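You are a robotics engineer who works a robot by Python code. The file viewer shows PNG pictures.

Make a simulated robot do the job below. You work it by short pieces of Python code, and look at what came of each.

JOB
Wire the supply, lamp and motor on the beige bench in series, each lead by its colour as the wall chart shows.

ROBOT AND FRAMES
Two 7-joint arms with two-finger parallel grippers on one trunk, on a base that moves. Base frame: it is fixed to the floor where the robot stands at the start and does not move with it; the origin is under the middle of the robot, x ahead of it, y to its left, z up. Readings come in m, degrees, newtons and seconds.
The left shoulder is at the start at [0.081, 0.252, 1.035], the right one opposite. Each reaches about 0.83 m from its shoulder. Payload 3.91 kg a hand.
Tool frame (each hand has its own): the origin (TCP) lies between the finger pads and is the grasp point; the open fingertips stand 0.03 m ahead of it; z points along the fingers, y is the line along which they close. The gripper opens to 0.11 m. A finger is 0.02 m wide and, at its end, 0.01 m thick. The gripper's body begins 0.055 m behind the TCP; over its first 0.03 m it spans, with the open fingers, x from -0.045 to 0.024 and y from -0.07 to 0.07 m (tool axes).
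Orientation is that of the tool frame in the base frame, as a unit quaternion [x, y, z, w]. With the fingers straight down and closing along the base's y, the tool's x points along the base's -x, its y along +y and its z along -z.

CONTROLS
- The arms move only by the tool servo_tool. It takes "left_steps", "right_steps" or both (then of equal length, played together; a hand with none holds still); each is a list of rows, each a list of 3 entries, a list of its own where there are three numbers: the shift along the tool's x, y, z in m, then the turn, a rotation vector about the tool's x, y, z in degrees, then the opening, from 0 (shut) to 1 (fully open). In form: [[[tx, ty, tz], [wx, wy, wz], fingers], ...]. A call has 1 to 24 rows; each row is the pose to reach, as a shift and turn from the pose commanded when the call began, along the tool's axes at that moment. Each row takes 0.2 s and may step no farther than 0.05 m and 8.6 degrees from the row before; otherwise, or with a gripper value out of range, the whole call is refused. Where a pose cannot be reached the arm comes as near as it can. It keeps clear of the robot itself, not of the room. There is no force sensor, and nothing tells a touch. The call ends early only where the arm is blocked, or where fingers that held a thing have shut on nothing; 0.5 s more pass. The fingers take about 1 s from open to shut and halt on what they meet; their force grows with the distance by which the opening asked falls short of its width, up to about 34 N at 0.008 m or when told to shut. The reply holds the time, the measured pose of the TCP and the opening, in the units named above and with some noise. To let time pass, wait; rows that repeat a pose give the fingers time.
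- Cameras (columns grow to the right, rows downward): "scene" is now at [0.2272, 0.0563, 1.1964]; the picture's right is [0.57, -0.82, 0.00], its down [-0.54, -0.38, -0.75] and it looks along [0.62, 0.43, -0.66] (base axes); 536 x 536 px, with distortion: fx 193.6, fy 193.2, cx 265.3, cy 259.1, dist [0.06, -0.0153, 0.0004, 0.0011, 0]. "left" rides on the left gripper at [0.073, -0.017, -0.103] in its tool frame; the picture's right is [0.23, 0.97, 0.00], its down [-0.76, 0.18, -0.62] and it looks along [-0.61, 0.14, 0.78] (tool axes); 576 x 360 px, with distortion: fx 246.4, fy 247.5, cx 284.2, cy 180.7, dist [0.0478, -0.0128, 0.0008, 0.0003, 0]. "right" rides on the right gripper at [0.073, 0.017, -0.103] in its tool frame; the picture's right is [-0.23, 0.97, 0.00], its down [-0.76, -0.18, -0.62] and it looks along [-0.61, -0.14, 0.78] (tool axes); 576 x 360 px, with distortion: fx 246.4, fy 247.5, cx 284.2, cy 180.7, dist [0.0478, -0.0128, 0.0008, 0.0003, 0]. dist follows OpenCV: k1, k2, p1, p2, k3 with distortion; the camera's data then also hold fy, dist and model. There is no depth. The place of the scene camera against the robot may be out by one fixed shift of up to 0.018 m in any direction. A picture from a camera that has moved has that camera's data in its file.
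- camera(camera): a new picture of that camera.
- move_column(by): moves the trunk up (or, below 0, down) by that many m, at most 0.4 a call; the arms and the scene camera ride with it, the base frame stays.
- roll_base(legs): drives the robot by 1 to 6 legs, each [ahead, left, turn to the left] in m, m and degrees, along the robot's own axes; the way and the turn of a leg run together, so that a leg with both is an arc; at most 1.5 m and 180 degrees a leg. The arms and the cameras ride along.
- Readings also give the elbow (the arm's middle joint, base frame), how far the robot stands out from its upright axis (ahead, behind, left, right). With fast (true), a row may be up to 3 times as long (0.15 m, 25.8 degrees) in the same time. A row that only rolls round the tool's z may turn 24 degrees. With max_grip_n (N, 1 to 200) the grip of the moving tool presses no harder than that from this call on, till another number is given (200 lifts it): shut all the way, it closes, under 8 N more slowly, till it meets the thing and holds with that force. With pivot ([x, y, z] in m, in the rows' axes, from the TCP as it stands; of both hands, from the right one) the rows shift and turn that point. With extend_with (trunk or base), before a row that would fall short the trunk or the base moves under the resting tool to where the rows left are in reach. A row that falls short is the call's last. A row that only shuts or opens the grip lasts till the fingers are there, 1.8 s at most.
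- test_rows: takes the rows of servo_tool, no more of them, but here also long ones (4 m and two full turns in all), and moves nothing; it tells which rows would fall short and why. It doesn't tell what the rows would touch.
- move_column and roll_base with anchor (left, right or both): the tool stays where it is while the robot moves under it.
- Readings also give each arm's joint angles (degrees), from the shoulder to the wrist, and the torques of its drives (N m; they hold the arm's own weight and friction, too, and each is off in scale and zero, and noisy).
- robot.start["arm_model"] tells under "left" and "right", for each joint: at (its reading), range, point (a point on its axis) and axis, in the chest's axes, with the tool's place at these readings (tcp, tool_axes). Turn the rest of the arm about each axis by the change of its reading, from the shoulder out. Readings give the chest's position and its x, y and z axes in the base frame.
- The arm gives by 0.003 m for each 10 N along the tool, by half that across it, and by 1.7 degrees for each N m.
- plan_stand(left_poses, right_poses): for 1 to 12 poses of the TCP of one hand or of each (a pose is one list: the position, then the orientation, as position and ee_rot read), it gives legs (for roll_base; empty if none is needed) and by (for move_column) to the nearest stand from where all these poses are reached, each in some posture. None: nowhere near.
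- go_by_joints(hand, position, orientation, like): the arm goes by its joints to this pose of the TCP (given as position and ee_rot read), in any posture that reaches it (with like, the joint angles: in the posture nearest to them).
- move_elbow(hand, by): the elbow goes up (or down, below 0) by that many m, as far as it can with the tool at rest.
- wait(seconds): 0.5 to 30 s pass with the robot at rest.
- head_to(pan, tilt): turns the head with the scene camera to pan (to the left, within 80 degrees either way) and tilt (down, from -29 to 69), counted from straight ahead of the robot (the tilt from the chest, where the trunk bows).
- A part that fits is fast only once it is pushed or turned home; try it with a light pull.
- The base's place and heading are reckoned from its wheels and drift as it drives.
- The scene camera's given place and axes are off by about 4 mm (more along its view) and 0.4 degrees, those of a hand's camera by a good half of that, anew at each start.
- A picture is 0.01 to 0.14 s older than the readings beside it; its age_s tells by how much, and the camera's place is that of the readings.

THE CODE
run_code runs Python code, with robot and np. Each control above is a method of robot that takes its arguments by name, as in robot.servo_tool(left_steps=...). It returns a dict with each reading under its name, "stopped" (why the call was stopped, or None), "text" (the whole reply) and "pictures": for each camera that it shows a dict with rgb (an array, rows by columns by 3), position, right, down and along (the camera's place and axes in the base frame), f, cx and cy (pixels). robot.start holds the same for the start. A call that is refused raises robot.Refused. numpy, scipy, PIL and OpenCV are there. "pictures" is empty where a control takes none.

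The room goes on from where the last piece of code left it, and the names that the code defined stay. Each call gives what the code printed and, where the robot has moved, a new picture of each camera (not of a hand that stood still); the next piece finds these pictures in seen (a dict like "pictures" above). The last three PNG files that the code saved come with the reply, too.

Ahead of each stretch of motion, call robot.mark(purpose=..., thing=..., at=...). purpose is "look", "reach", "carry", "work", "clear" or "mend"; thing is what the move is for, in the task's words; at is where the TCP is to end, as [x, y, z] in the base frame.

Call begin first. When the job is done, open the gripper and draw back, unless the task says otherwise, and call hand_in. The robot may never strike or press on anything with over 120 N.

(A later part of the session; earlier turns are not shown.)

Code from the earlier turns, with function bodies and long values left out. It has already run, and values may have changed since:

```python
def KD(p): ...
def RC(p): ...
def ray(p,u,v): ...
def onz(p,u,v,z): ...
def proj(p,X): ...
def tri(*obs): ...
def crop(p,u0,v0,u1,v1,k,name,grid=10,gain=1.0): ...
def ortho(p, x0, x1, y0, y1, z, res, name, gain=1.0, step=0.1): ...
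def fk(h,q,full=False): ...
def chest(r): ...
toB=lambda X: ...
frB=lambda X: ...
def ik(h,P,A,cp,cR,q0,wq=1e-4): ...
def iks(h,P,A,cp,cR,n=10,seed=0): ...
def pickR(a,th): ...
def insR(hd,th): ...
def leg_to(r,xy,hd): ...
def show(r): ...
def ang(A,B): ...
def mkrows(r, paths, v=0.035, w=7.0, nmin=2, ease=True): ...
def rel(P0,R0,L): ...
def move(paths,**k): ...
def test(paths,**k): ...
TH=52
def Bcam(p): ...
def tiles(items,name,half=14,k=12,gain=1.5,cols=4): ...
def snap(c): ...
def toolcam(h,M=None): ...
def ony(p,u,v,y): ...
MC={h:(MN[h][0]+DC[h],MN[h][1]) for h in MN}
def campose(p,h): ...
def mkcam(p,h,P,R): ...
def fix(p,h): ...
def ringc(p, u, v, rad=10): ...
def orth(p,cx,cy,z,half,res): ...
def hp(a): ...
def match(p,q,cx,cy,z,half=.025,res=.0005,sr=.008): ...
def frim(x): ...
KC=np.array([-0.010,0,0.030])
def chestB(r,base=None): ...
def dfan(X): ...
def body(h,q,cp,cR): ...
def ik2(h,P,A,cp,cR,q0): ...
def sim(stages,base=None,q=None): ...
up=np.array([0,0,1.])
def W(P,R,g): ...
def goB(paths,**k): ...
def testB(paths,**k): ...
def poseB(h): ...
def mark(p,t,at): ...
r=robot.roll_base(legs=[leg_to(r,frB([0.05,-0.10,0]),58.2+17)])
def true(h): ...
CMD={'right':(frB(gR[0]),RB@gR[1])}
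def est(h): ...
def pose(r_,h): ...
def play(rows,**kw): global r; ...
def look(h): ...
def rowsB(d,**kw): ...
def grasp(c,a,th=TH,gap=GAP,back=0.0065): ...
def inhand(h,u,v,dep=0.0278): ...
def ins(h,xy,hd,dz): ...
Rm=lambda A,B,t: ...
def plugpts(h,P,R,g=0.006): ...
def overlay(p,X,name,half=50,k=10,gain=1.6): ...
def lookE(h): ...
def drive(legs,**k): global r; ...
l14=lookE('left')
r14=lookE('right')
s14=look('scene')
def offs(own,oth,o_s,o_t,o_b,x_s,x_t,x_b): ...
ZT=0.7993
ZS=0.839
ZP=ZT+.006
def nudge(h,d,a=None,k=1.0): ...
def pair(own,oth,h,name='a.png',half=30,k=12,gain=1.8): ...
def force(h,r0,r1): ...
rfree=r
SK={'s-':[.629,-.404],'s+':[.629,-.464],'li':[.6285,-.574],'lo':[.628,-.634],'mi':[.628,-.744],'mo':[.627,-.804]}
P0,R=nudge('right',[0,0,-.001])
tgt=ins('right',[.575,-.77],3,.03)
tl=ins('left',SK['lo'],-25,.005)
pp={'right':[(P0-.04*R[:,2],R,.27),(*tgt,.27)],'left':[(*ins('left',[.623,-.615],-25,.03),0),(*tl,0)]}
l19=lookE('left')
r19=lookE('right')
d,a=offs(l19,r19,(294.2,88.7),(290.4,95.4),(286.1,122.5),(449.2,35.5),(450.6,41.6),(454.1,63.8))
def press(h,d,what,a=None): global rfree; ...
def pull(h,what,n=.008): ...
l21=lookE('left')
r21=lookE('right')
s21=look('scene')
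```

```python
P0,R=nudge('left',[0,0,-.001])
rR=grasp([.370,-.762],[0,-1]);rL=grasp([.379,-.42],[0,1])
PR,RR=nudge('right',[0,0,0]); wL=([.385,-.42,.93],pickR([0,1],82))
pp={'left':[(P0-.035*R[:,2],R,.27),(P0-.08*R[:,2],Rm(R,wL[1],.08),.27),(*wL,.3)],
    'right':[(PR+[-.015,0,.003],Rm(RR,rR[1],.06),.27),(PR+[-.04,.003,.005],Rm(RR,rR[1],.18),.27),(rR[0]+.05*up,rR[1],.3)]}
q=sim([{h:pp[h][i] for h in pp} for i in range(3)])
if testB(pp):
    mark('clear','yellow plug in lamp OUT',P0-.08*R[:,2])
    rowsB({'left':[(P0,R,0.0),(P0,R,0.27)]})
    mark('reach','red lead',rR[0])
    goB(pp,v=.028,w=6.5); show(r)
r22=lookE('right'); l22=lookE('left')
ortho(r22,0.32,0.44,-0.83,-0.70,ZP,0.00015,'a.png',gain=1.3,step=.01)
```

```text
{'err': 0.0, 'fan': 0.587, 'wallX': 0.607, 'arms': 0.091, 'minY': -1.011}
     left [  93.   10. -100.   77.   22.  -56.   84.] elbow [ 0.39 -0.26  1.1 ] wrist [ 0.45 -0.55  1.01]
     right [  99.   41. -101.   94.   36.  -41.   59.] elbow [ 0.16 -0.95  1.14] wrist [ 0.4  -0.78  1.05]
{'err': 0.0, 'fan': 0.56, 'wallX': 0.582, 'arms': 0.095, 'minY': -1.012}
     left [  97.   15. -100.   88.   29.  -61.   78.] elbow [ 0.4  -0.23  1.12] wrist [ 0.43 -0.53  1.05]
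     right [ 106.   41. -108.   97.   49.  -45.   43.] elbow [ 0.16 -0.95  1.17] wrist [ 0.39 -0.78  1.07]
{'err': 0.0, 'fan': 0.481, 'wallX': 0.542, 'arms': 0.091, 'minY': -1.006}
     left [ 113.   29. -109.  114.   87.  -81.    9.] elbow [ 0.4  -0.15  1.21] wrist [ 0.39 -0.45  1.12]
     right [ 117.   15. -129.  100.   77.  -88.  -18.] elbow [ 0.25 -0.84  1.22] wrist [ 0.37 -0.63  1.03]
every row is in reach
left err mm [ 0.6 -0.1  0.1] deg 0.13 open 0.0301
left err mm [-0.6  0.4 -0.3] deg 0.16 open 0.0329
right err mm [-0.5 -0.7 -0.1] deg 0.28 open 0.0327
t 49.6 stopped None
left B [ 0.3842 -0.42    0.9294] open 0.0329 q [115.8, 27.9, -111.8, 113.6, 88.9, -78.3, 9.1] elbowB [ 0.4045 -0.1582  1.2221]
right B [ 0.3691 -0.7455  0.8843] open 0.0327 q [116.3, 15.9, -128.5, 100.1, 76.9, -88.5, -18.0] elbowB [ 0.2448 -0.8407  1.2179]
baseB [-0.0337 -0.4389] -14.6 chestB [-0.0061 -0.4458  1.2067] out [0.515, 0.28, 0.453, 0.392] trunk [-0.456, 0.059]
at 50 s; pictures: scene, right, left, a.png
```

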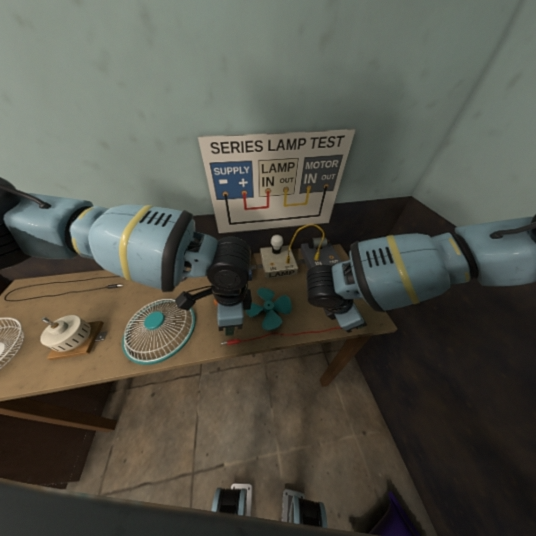

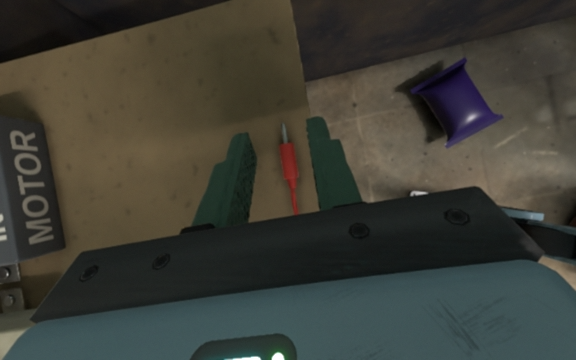

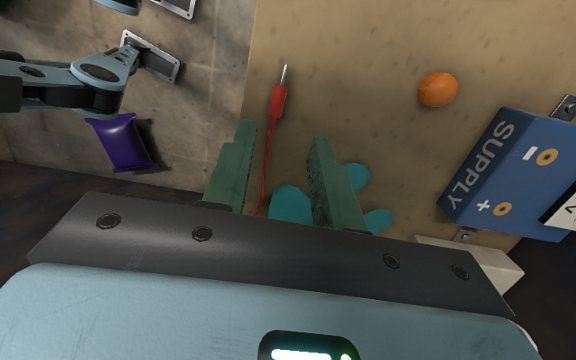

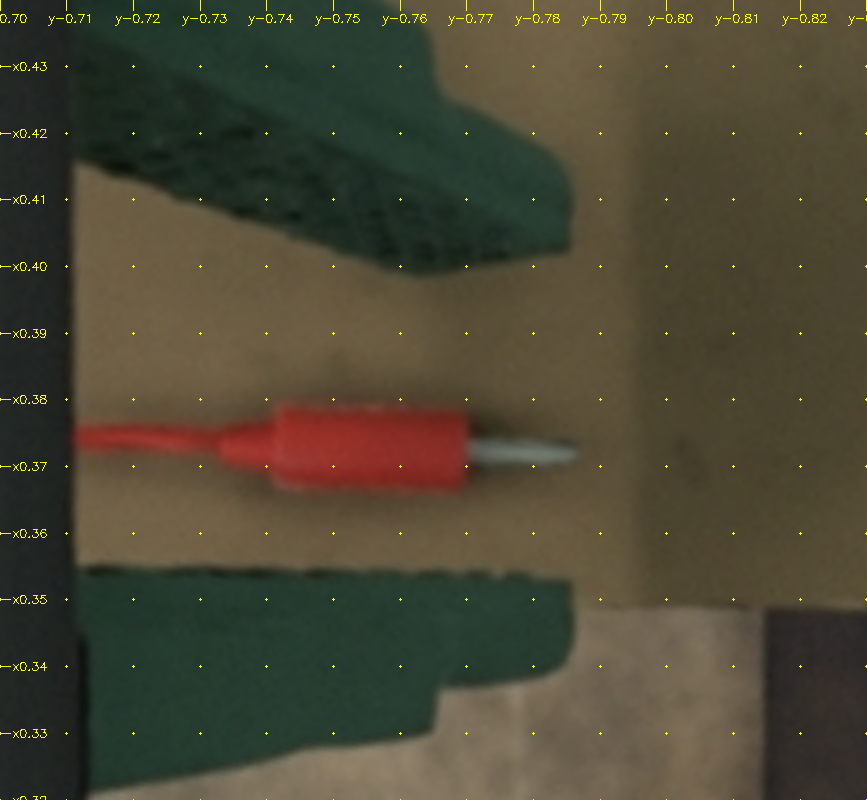

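```python
def grasp(c,a,th=TH,gap=0.0006,back=0.0065):
    a=np.array([a[0],a[1],0.]);a/=np.linalg.norm(a);R=pickR(a,th)
    K=np.array([c[0],c[1],ZT+gap])-back*a
    return K-R@KC,R
def take(h,g,thing):
    mark('reach',thing,g[0])
    rows=mkrows(r,{h:[W(g[0]+.025*up,g[1],0.27),W(g[0],g[1],0.22)]},v=.018)
    rows[h]+=[W(g[0],g[1],0.2),W(g[0],g[1],0.0)]
    return play(rows)
rR=grasp([.3729,-.7553],[-.018,-1])
take('right',rR,'red lead')
r23=lookE('right');print(r23['P'],rR[0]); crop(r23,225,80,325,200,8,'a.png',gain=2)
```

```text
right err mm [-1.1  0.8 -0.3] deg 0.09 open 0.0112
[ 0.3721 -0.7374  0.8294] [ 0.3732 -0.7382  0.8297]
at 52 s; pictures: scene, right, a.png
```

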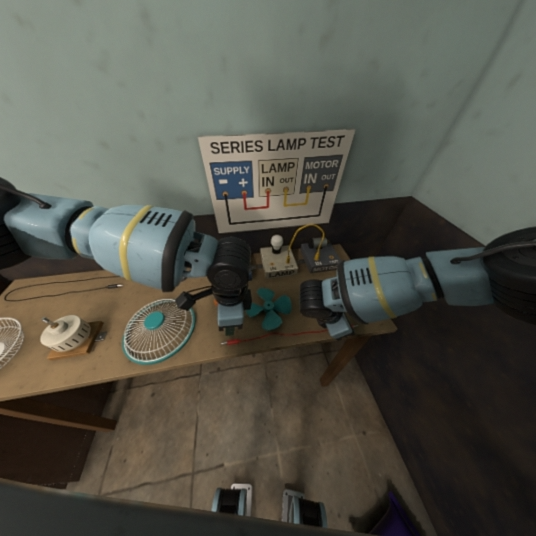

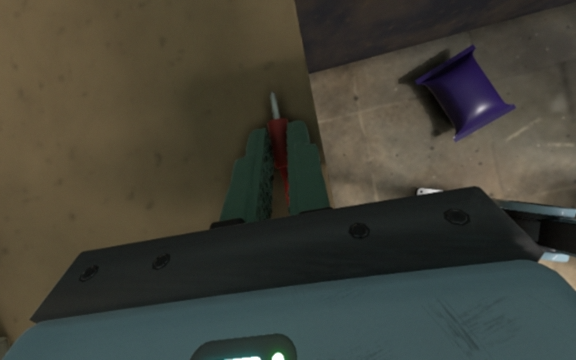

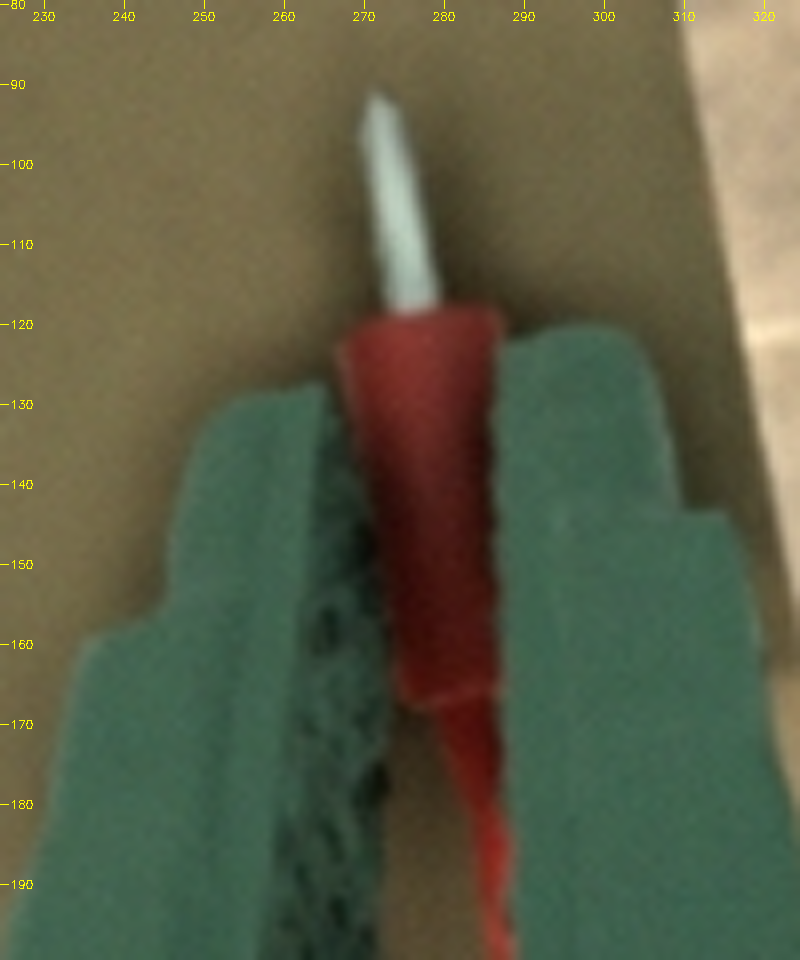

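```python
print(onz(l22,286,64,ZP),onz(l22,279,100,ZP))
c=onz(l22,279,100,ZP)
rL=grasp(c,[0,1]); PL,RL=nudge('left',[0,0,0])
mark('reach','red lead',rL[0])
pp={'right':[(rR[0]+[0,0.003,.02],pickR([0,-1],56),0),(rR[0]+[0,.004,.047],pickR([0,-1],92),0)],
    'left':[(PL+[0,0,-.005],RL,0.3),(rL[0]+.045*up,rL[1],0.28)]}
q=sim([{h:pp[h][i] for h in pp} for i in range(2)])
if testB(pp): goB(pp,v=.025,w=6); show(r)
l24=lookE('left'); ortho(l24,0.32,0.44,-0.47,-0.34,ZP,0.00015,'a.png',gain=1.2,step=.01)
```

```text
[ 0.3821 -0.3814  0.8053] [ 0.3826 -0.412   0.8053]
{'err': 0.0, 'fan': 0.487, 'wallX': 0.466, 'arms': 0.087, 'minY': -0.908}
     right [ 110.   17. -125.   97.   73.  -87.  -19.] elbow [ 0.25 -0.85  1.18] wrist [ 0.37 -0.63  1.01]
     left [ 115.   28. -112.  114.   88.  -78.   10.] elbow [ 0.41 -0.16  1.22] wrist [ 0.38 -0.45  1.11]
{'err': 0.0, 'fan': 0.505, 'wallX': 0.469, 'arms': 0.094, 'minY': -1.002}
     right [ 109.   38. -113.  103.   86.  -66.  -39.] elbow [ 0.17 -0.94  1.19] wrist [ 0.37 -0.74  1.07]
     left [ 109.    6. -121.   91.   95.  -97.    9.] elbow [ 0.4  -0.28  1.18] wrist [ 0.38 -0.55  1.02]
every row is in reach
right err mm [ 1.   0.2 -0.3] deg 0.26 open 0.0112
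left err mm [ 0.1 -0.7 -0.5] deg 0.3 open 0.0329
t 53.7 stopped None
left B [ 0.3828 -0.4298  0.8744] open 0.0329 q [109.7, 5.7, -121.1, 91.2, 95.6, -96.4, 9.0] elbowB [ 0.398  -0.2846  1.1839]
right B [ 0.3738 -0.7344  0.8767] open 0.0112 q [109.9, 38.1, -113.2, 102.7, 86.3, -65.8, -39.4] elbowB [ 0.1726 -0.9443  1.1853]
baseB [-0.0337 -0.4389] -14.6 chestB [-0.0052 -0.4461  1.2049] out [0.527, 0.28, 0.328, 0.511] trunk [-0.456, 0.059]
at 54 s; pictures: scene, right, left, a.png
```

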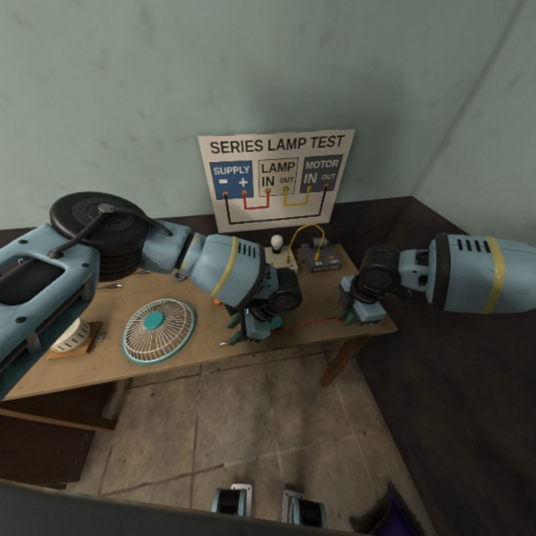

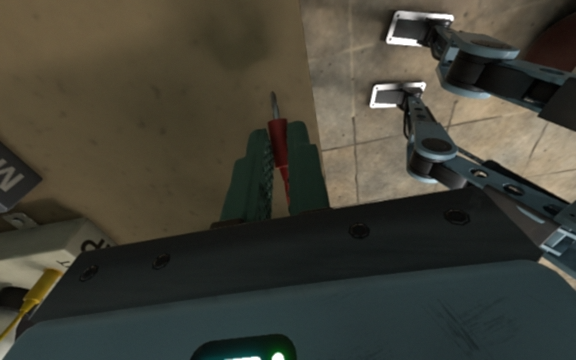

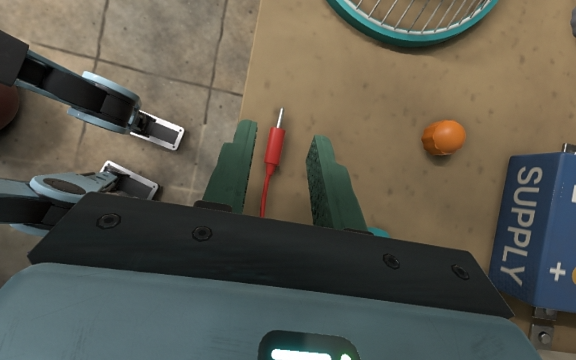

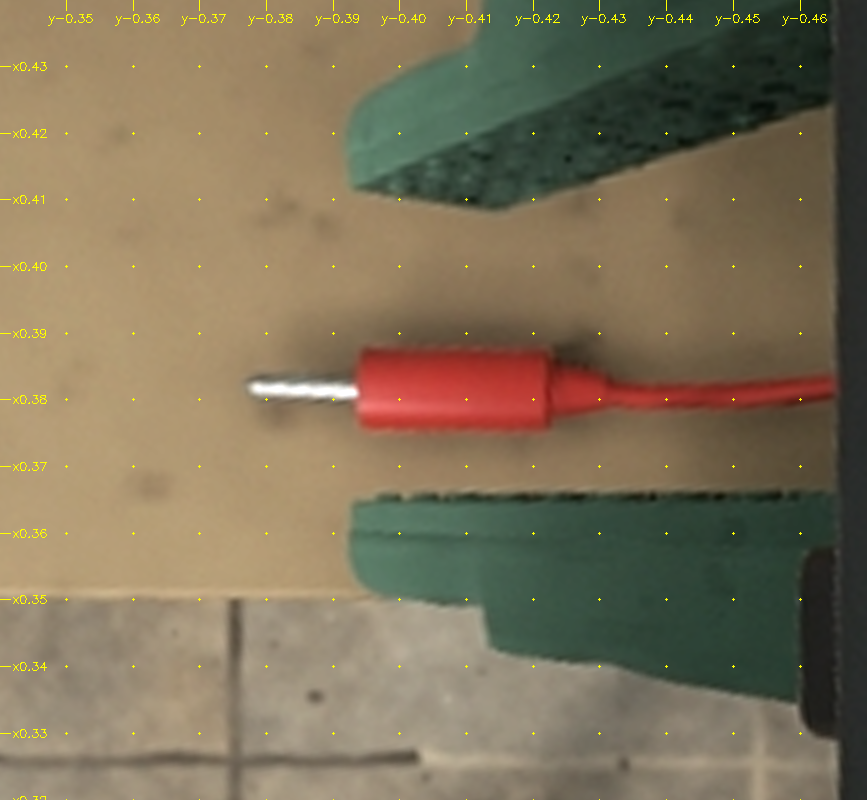

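```python
rL=grasp([.3815,-.408],[.008,1],back=.007)
take('left',rL,'red lead')
l25=lookE('left');r25=lookE('right');print(l25['P'],rL[0])
tiles([(l25,286,125),(r25,276,120)],'a.png',half=45,k=8,cols=2,gain=1.5)
```

```text
left err mm [-0.1  0.1  0.2] deg 0.4 open 0.0112
[ 0.3812 -0.4255  0.8299] [ 0.3814 -0.4256  0.8297]
at 56 s; pictures: scene, left, a.png
```

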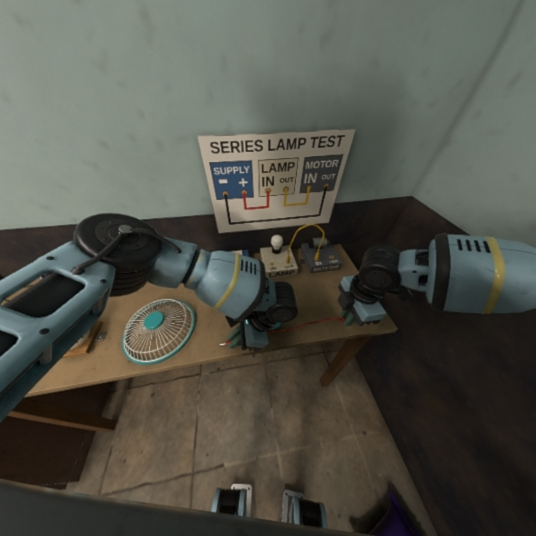

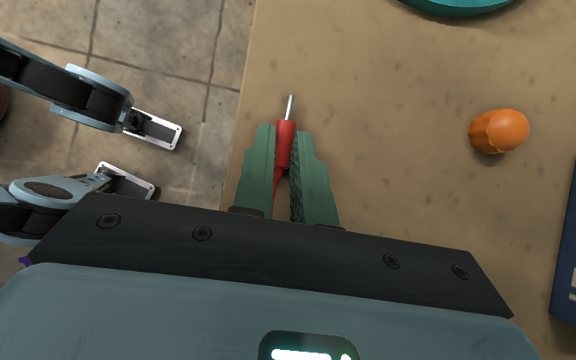

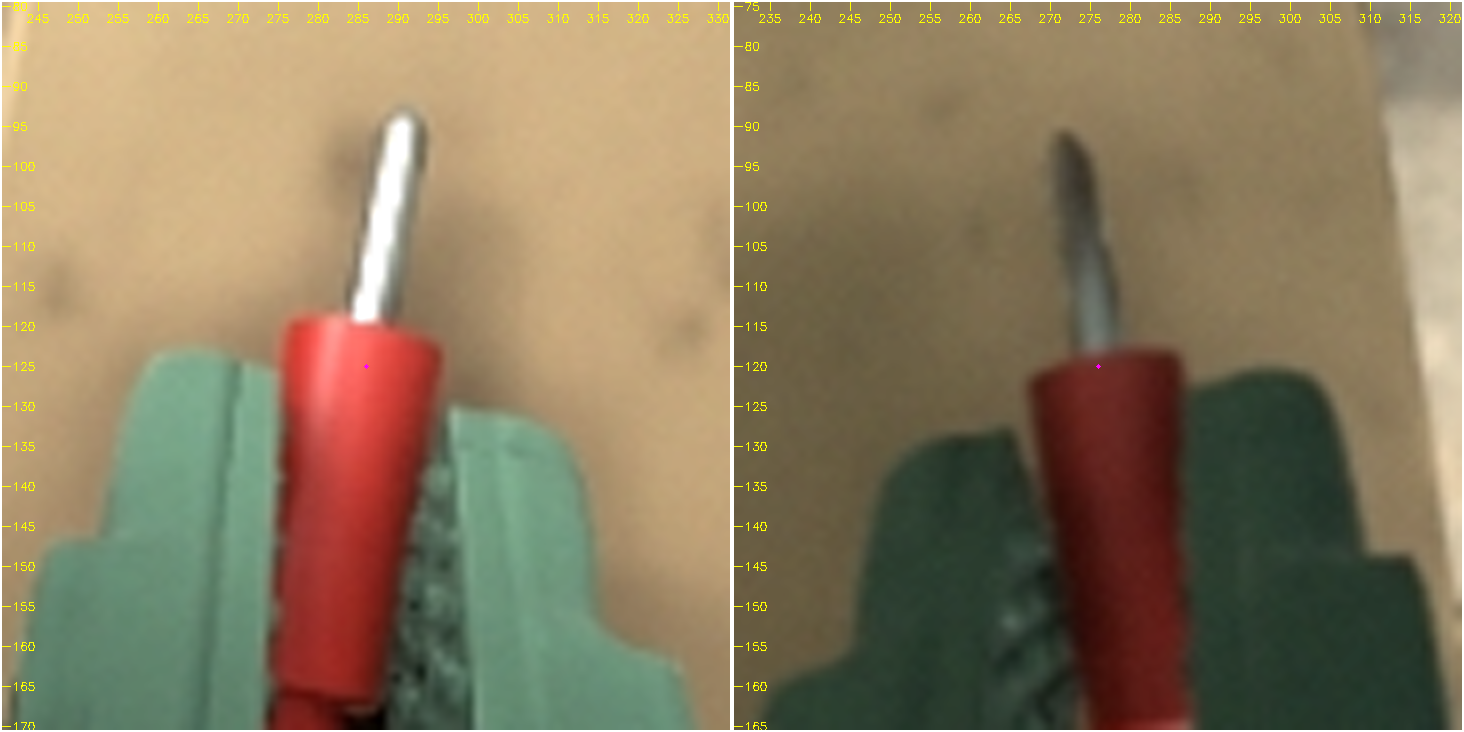

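```python
TIP={'left':inhand('left',291.2,92.5,.0250),'right':inhand('right',271.5,90.5,.0232)}
SK.update({'li':[.630,-.574],'s+':[.631,-.464],'s-':[.631,-.404]})
PL,RL=nudge('left',[0,0,0]);PR,RR=nudge('right',[0,0,0])
tr=ins('right',SK['li'],5,.006); tl=ins('left',[.612,-.42],-16,.05)
pp={'left':[(PL+[0,-.005,.035],RL,0),([.44,-.44,.93],Rm(RL,tl[1],.4),0),([.55,-.42,.95],tl[1],0),(*tl,0)],
    'right':[(PR+[0,.003,.02],RR,0),([.44,-.67,.94],Rm(RR,tr[1],.35),0),([.57,-.59,.94],tr[1],0),(*tr,0)]}
q=sim([{h:pp[h][i] for h in pp} for i in range(4)])
mark('carry','red lead to lamp IN',tr[0])
if testB(pp): goB(pp,v=.025,w=6.5); show(r)
l26=lookE('left'); r26=lookE('right'); pair(r26,l26,'right',gain=1.2)
```

```text
{'err': 0.0, 'fan': 0.611, 'wallX': 0.461, 'arms': 0.086, 'minY': -1.004}
     left [ 108.    5. -121.   91.   94.  -96.    9.] elbow [ 0.4  -0.28  1.17] wrist [ 0.38 -0.55  1.01]
     right [ 112.   39. -112.  104.   88.  -68.  -39.] elbow [ 0.17 -0.94  1.2 ] wrist [ 0.37 -0.74  1.09]
{'err': 0.0, 'fan': 0.516, 'wallX': 0.479, 'arms': 0.092, 'minY': -1.003}
     left [ 117.   23. -114.  107.   80.  -80.   39.] elbow [ 0.41 -0.19  1.23] wrist [ 0.4  -0.47  1.11]
     right [ 111.   36. -105.  104.   80.  -56.   -5.] elbow [ 0.19 -0.93  1.2 ] wrist [ 0.39 -0.71  1.12]
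{'err': 0.0, 'fan': 0.416, 'wallX': 0.567, 'arms': 0.09, 'minY': -0.986}
     left [ 104.   41. -107.  115.   22.  -69.   95.] elbow [ 0.39 -0.09  1.16] wrist [ 0.41 -0.38  1.07]
     right [ 92.  18. -90.  89.  25. -57.  69.] elbow [ 0.23 -0.84  1.1 ] wrist [ 0.42 -0.6   1.06]
{'err': 0.0, 'fan': 0.416, 'wallX': 0.604, 'arms': 0.087, 'minY': -0.898}
     left [ 104.   40. -107.  107.   22.  -62.   93.] elbow [ 0.39 -0.09  1.16] wrist [ 0.44 -0.37  1.06]
     right [ 88.  10. -91.  73.  23. -49.  68.] elbow [ 0.24 -0.8   1.08] wrist [ 0.46 -0.59  1.01]
every row is in reach
left err mm [0.6 0.  0.2] deg 0.4 open 0.0112
right err mm [-0.5  0.9  0.1] deg 0.34 open 0.0112
t 60.9 stopped None
left B [ 0.5883 -0.4132  0.9392] open 0.0112 q [105.6, 39.6, -110.1, 106.9, 23.0, -60.4, 94.3] elbowB [ 0.3866 -0.0881  1.1698]
right B [ 0.6061 -0.575   0.8945] open 0.0112 q [89.4, 10.0, -92.8, 72.1, 24.0, -47.4, 69.0] elbowB [ 0.247  -0.801   1.0814]
baseB [-0.0337 -0.4389] -14.6 chestB [-0.0057 -0.4465  1.2065] out [0.685, 0.28, 0.515, 0.347] trunk [-0.456, 0.059]
at 61 s; pictures: scene, right, left, a.png
```

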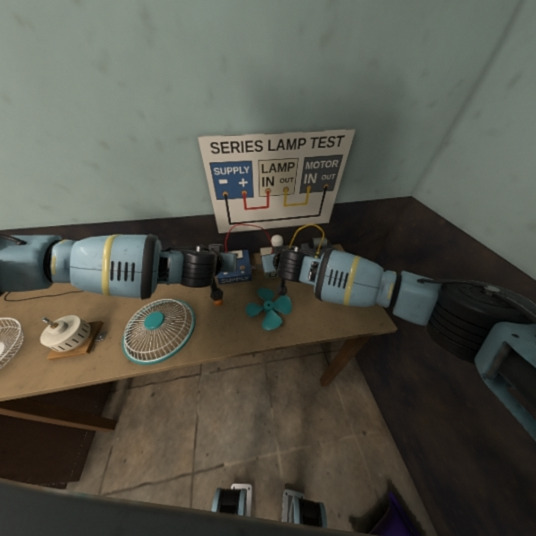

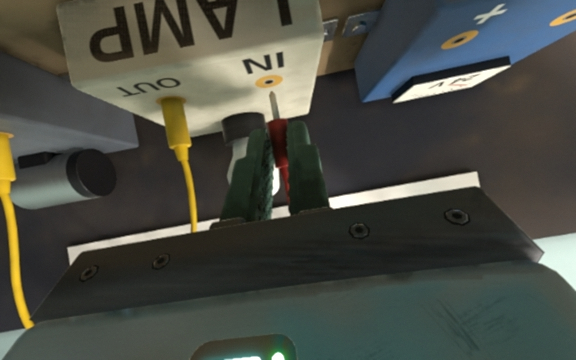

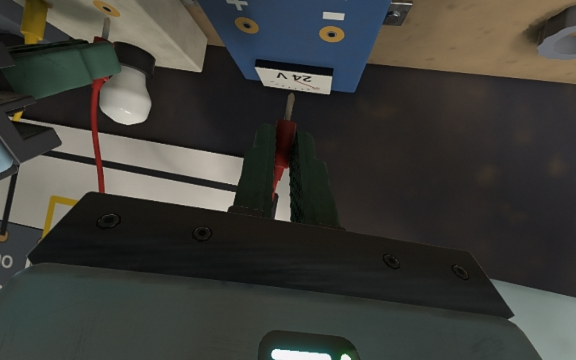

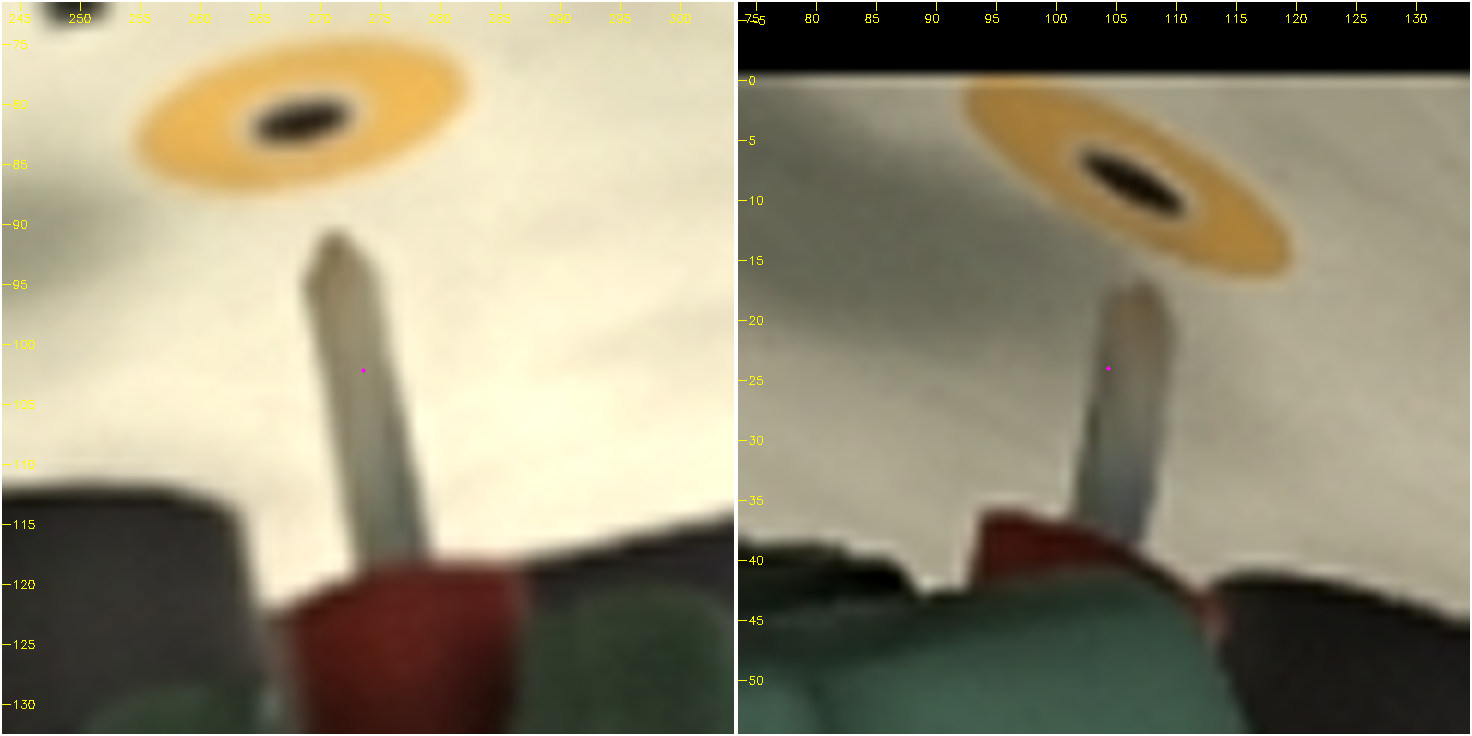

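```python
d,a=offs(r26,l26,(268.5,81.5),(271.2,90.5),(276.2,118.3),(106.4,8.6),(107.4,16.6),(104.3,37.8))
if np.linalg.norm(d[:2])<.003:
    press('right',d,'red plug into lamp IN')
    l27=lookE('left'); r27=lookE('right'); pair(r27,l27,'right',half=40,k=9,gain=1.4)
```

```text
socket [ 0.6297 -0.5737  0.84  ] [0.0004, 0.0004] tip [ 0.6311 -0.5732  0.845 ] [0.0004, 0.0004] 
S-T mm [-1.3431 -0.5555 -5.0181] axis [-0.0368  0.0053 -0.9993] model axis [ 0.0008  0.0029 -1.    ] 
tip in tool [ 0.0229 -0.0002  0.0492] dep 0.024686563157470122
right err mm [-0.2  0.7  5.2] deg 0.76 open 0.0112
force [-4.4 -1.8 11.4]
at 63 s; pictures: scene, right, a.png
```

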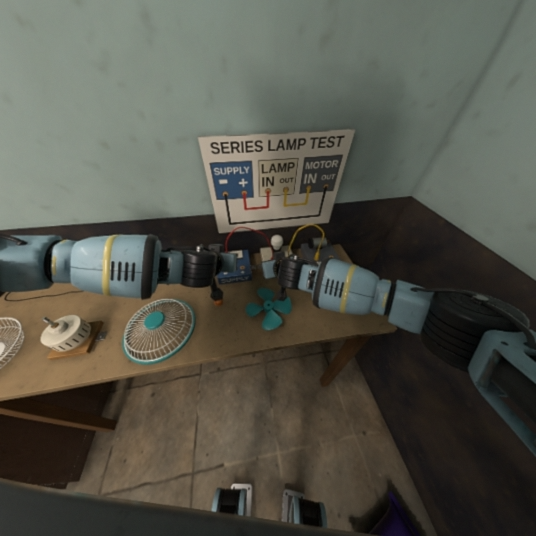

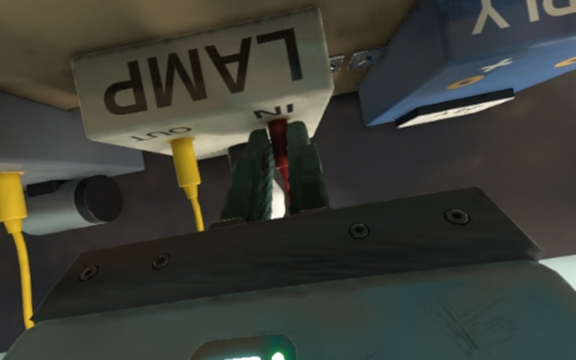

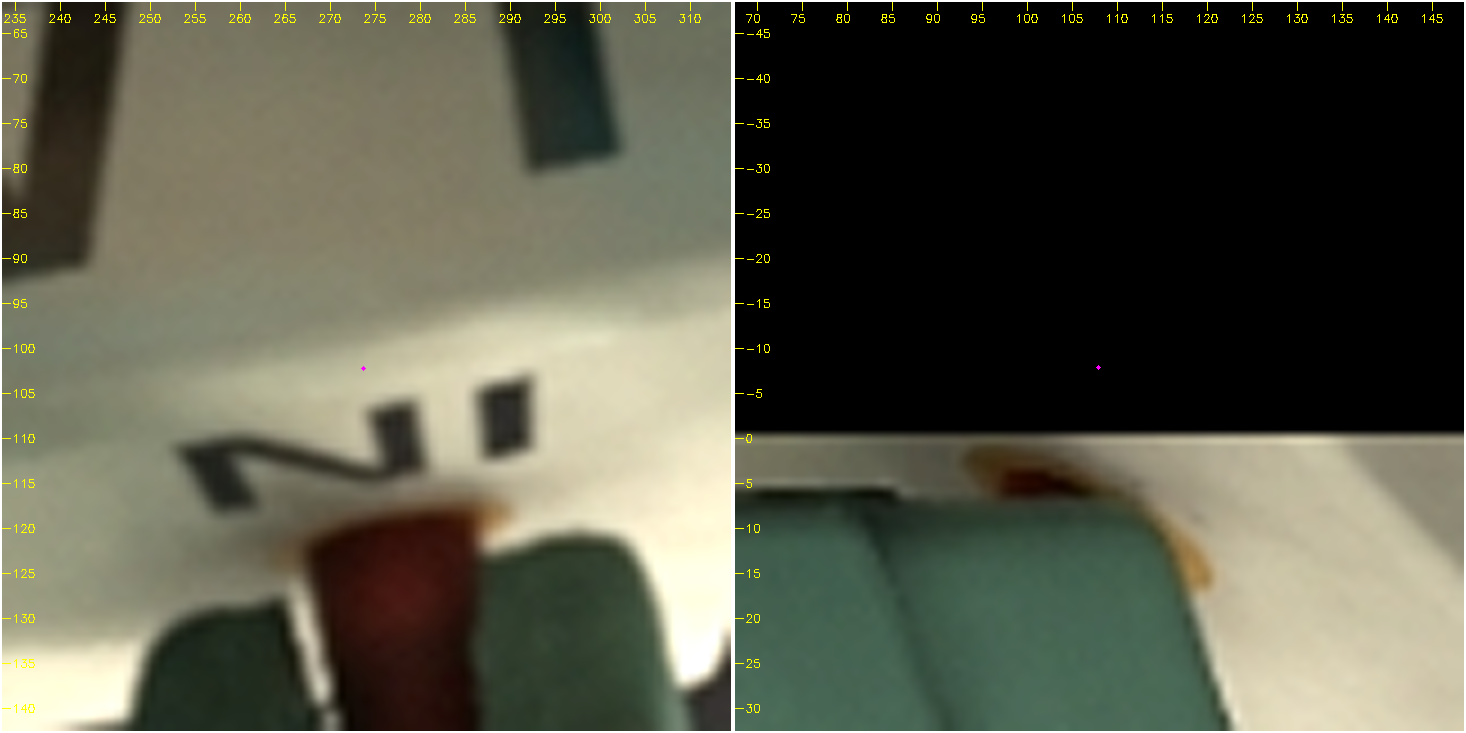

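```python
pull('right','red plug in lamp IN',n=.0075)
l28=lookE('left'); r28=lookE('right'); pair(r28,l28,'right',half=40,k=9,gain=1.4)
cl=ringc(l26,247,25,19);cr=ringc(r26,459,40,26);print(cl,cr,tri((l26,*cl[:2]),(r26,*cr[:2])),onz(l26,*cl[:2],ZS),onz(l26,*ringc(l26,331,33,19)[:2],ZS))
```

```text
right err mm [ 0.1  0.4 -2. ] deg 0.4 open 0.0112
force [ 0.4  0.4 -2.1]
(246.2947063446045, 24.810997009277344, array([13.9731, 25.3622])) (459.17131423950195, 39.17166328430176, array([10.0394, 40.1157])) (array([ 0.6305, -0.464 ,  0.8393]), [0.0004, 0.0004]) [ 0.6317 -0.4645  0.839 ] [ 0.6319 -0.4038  0.839 ]
at 64 s; pictures: scene, a.png
```

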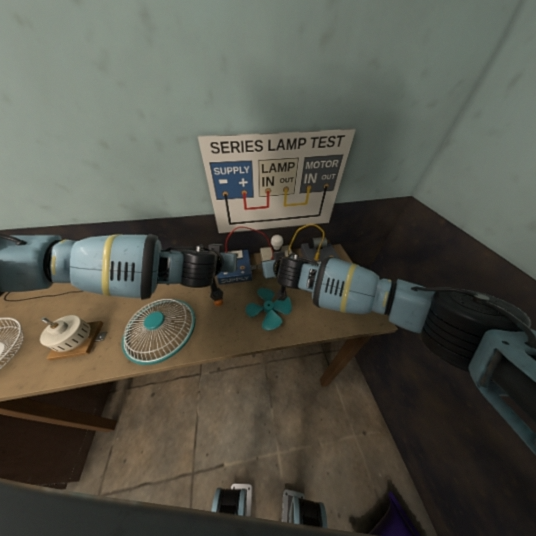

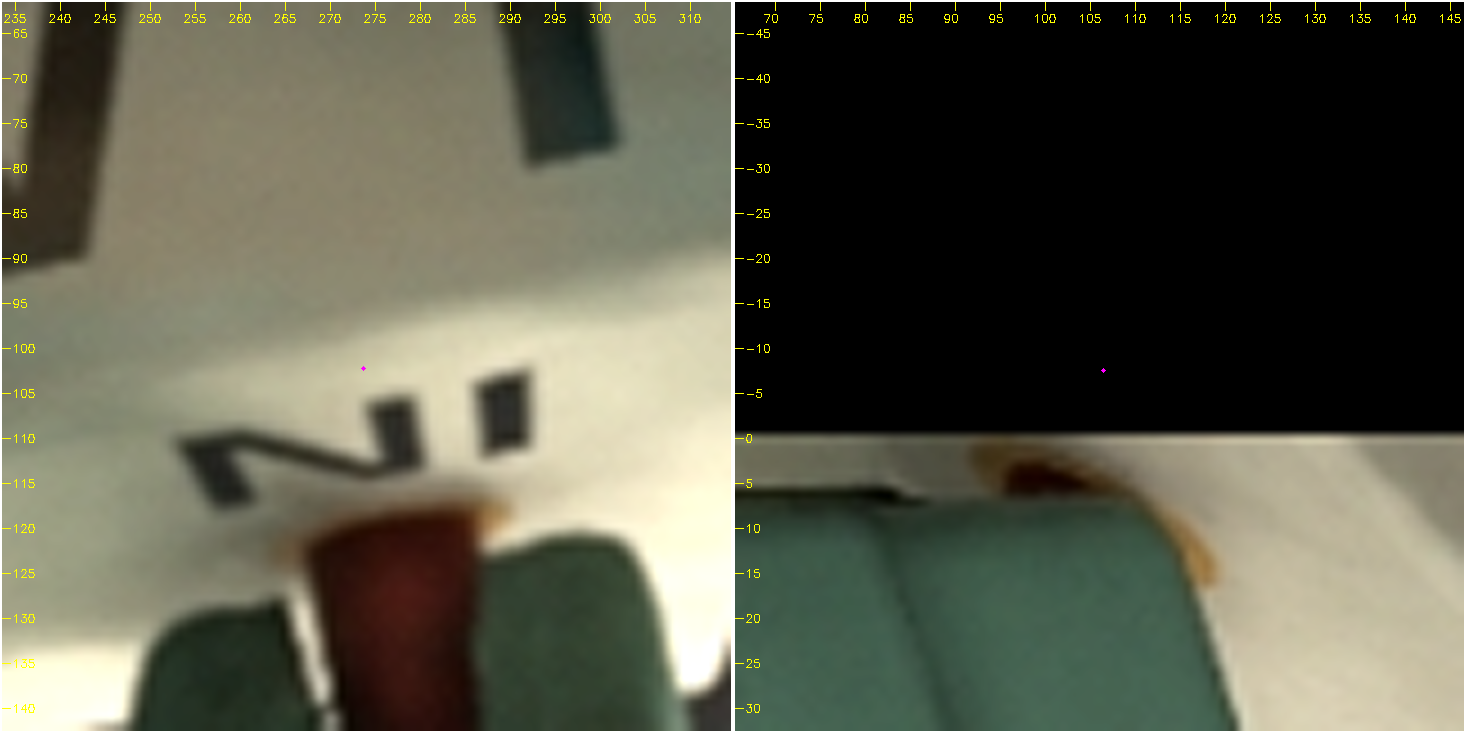

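```python
P0,R=nudge('right',[0,0,-.0013])
tgt=ins('right',[.575,-.595],10,.03)
tl=ins('left',[.631,-.464],-16,.005)
pp={'right':[(P0-.04*R[:,2],R,.27),(*tgt,.27)],'left':[(*ins('left',[.625,-.446],-16,.028),0),(*tl,0)]}
if testB(pp):
    mark('clear','red plug in lamp IN',tgt[0])
    rowsB({'right':[(P0,R,0.0),(P0,R,0.27)]})
    mark('carry','red lead to supply +',tl[0])
    goB(pp,v=.016); show(r)
l29=lookE('left'); r29=lookE('right'); pair(l29,r29,'left',gain=1.4)
```

```text
every row is in reach
right err mm [-0.4  0.7  1. ] deg 0.31 open 0.0303
right err mm [-1.   0.7  0.1] deg 0.15 open 0.0303
left err mm [-0.9 -0.3 -0. ] deg 0.29 open 0.0112
t 66.4 stopped None
left B [ 0.6064 -0.458   0.894 ] open 0.0112 q [99.8, 30.3, -109.2, 94.4, 19.9, -57.8, 95.9] elbowB [ 0.3979 -0.1431  1.1346]
right B [ 0.5507 -0.5993  0.9178] open 0.0303 q [91.0, 22.0, -93.0, 91.9, 24.1, -51.1, 68.7] elbowB [ 0.2152 -0.8652  1.0939]
baseB [-0.0337 -0.4389] -14.6 chestB [-0.0072 -0.4465  1.2051] out [0.653, 0.28, 0.47, 0.412] trunk [-0.456, 0.059]
at 66 s; pictures: scene, right, left, a.png
```

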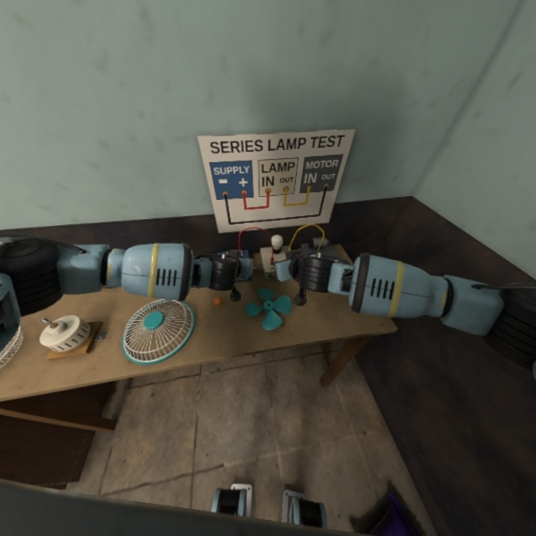

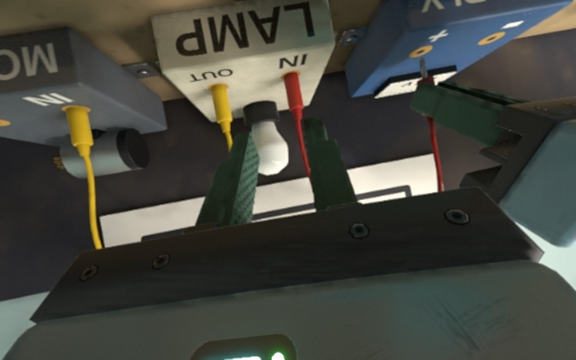

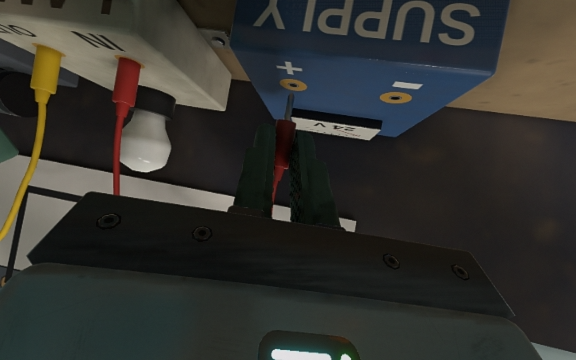

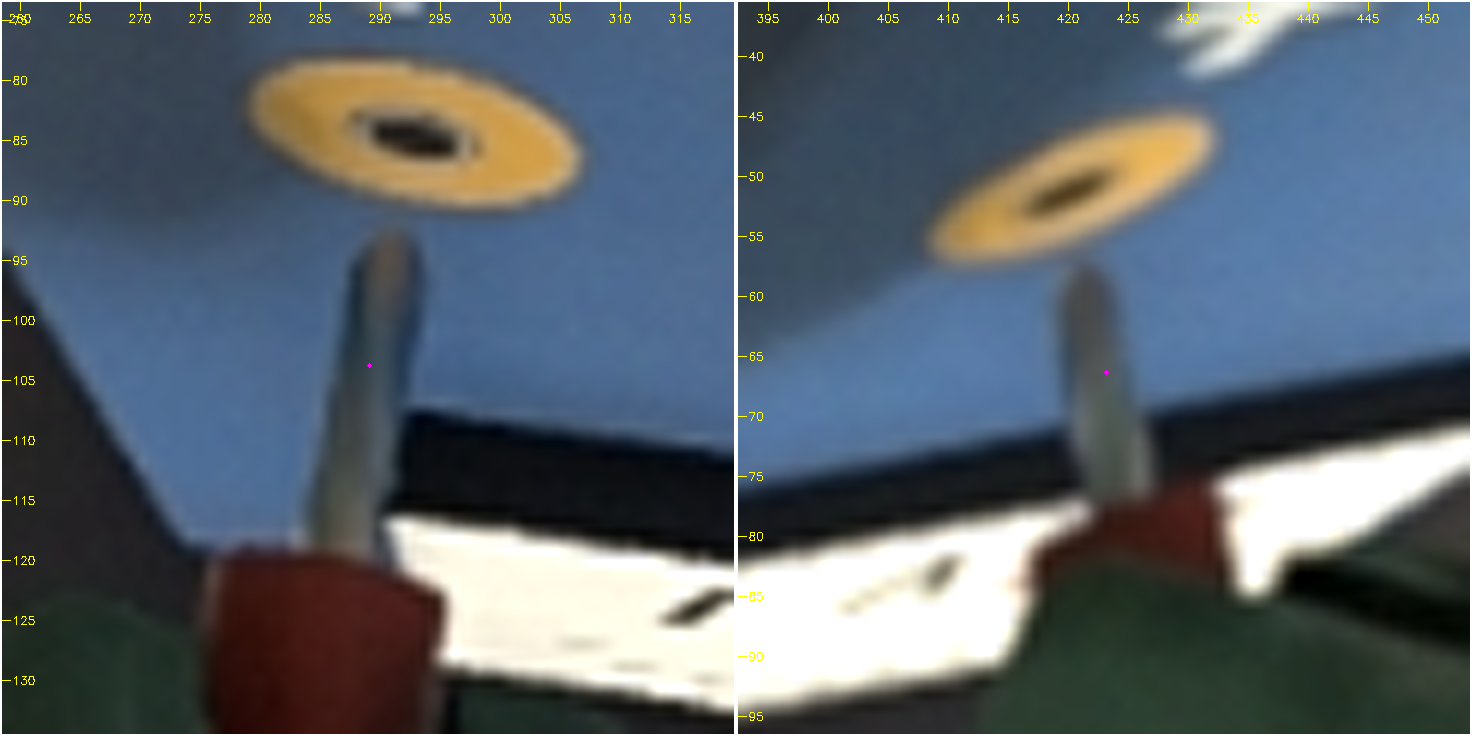

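```python
d,a=offs(l29,r29,(292.9,84.8),(291.2,92.3),(286.9,119.5),(420.3,51.4),(421.0,56.9),(424.1,77.3))
if np.linalg.norm(d[:2])<.003:
    press('left',d,'red plug into supply +')
    l30=lookE('left'); r30=lookE('right'); pair(l30,r30,'left',half=40,k=9,gain=1.6)
```

```text
socket [ 0.6308 -0.4644  0.8387] [0.0003, 0.0003] tip [ 0.6307 -0.4646  0.8433] [0.0004, 0.0004] 
S-T mm [ 0.0072  0.2033 -4.6085] axis [-0.0557 -0.0172 -0.9983] model axis [ 0.0024 -0.0042 -1.    ] 
tip in tool [0.0242 0.     0.0514] dep 0.025573491314607486
left err mm [0.5 1.1 4.5] deg 0.84 open 0.0112
force [-3.8  3.  12.7]
at 69 s; pictures: scene, left, a.png
```

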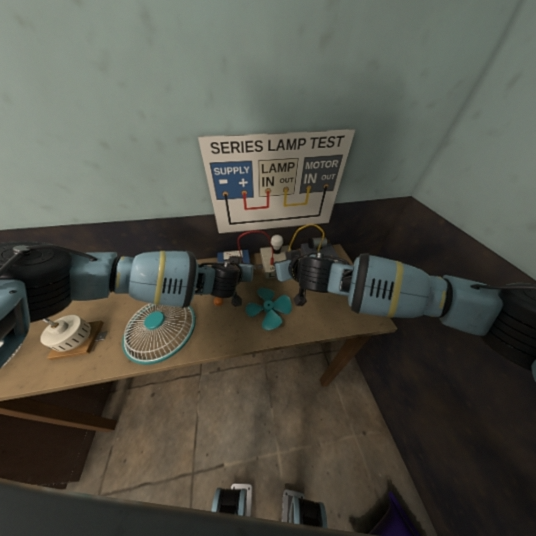

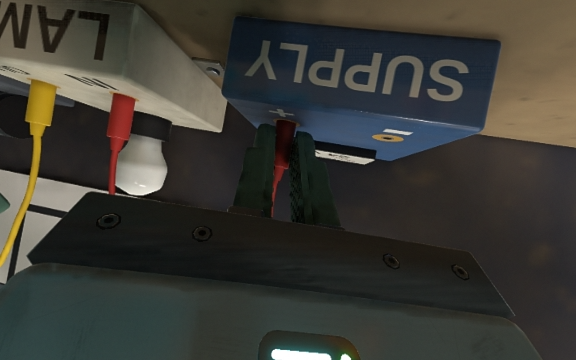

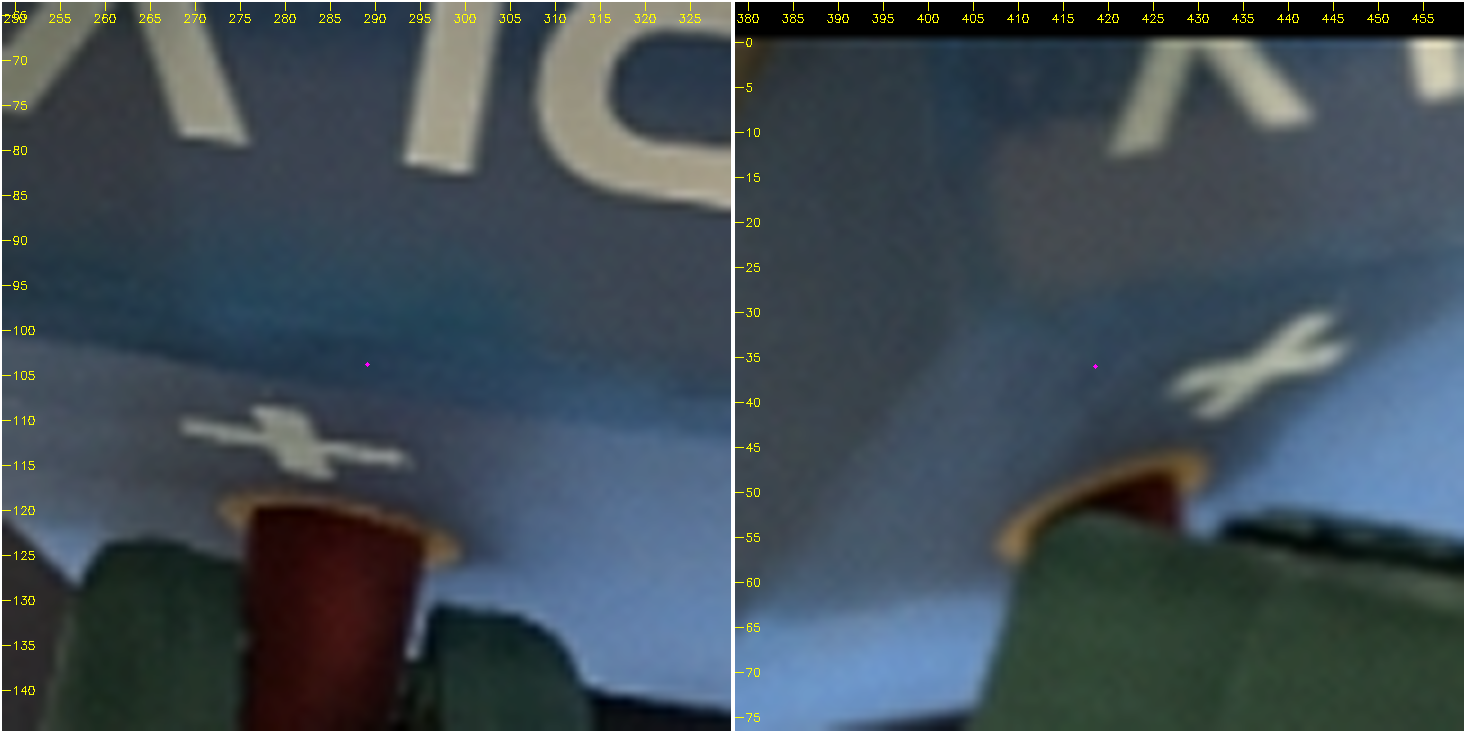

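```python
pull('left','red plug in supply +',n=.0075)
l31=lookE('left'); r31=lookE('right'); pair(l31,r31,'left',half=40,k=9,gain=1.6)
tiles([(r14,570,42),(l14,452,113),(r14,249,124),(l14,104,69),(r14,531,83),(l14,402,141),(l26,72,50),(r26,68,248)],'b.png',gain=1.3)
print('chart bl',tri((r14,570,42),(l14,452,113)),'br',tri((r14,249,124),(l14,104,69)),'line',tri((r14,531,83),(l14,402,141)))
print('back edge',onz(l26,400,67,ZT),onz(l26,570,81,ZT), onz(r26,340,70,ZT))
s31=look('scene'); ortho(s31,0.3,0.8,-0.5,0.42,ZP,0.0007,'c.png',gain=1.5,step=.05)
tc=toolcam('left',MC)
for u,v in[(90,191),(470,250),(27,257),(513,316),(0,288),(540,355)]:
    o,dd=ray(tc,u,v); print(u,v,o+dd*(0.022-o[0])/dd[0])
```

```text
left err mm [ 0.6  0.  -2.2] deg 0.38 open 0.0112
force [ 1.4 -0.8 -1.7]
chart bl (array([ 0.7475, -0.3908,  0.9205]), [0.0005, 0.0005]) br (array([ 0.74  , -0.818 ,  0.9243]), [0.0003, 0.0003]) line (array([ 0.7472, -0.4357,  0.9586]), [0.001, 0.001])
back edge [ 0.7417 -0.3312  0.7993] [ 0.7367 -0.1795  0.7993] [ 0.7373 -0.5047  0.7993]
90 191 [ 0.022  -0.0549 -0.0542]
470 250 [ 0.022   0.0571 -0.0534]
27 257 [ 0.022  -0.0549 -0.0735]
513 316 [ 0.022   0.0558 -0.0733]
0 288 [ 0.022  -0.0546 -0.0796]
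540 355 [ 0.022   0.0558 -0.0817]
at 69 s; pictures: scene, a.png, b.png, c.png
```

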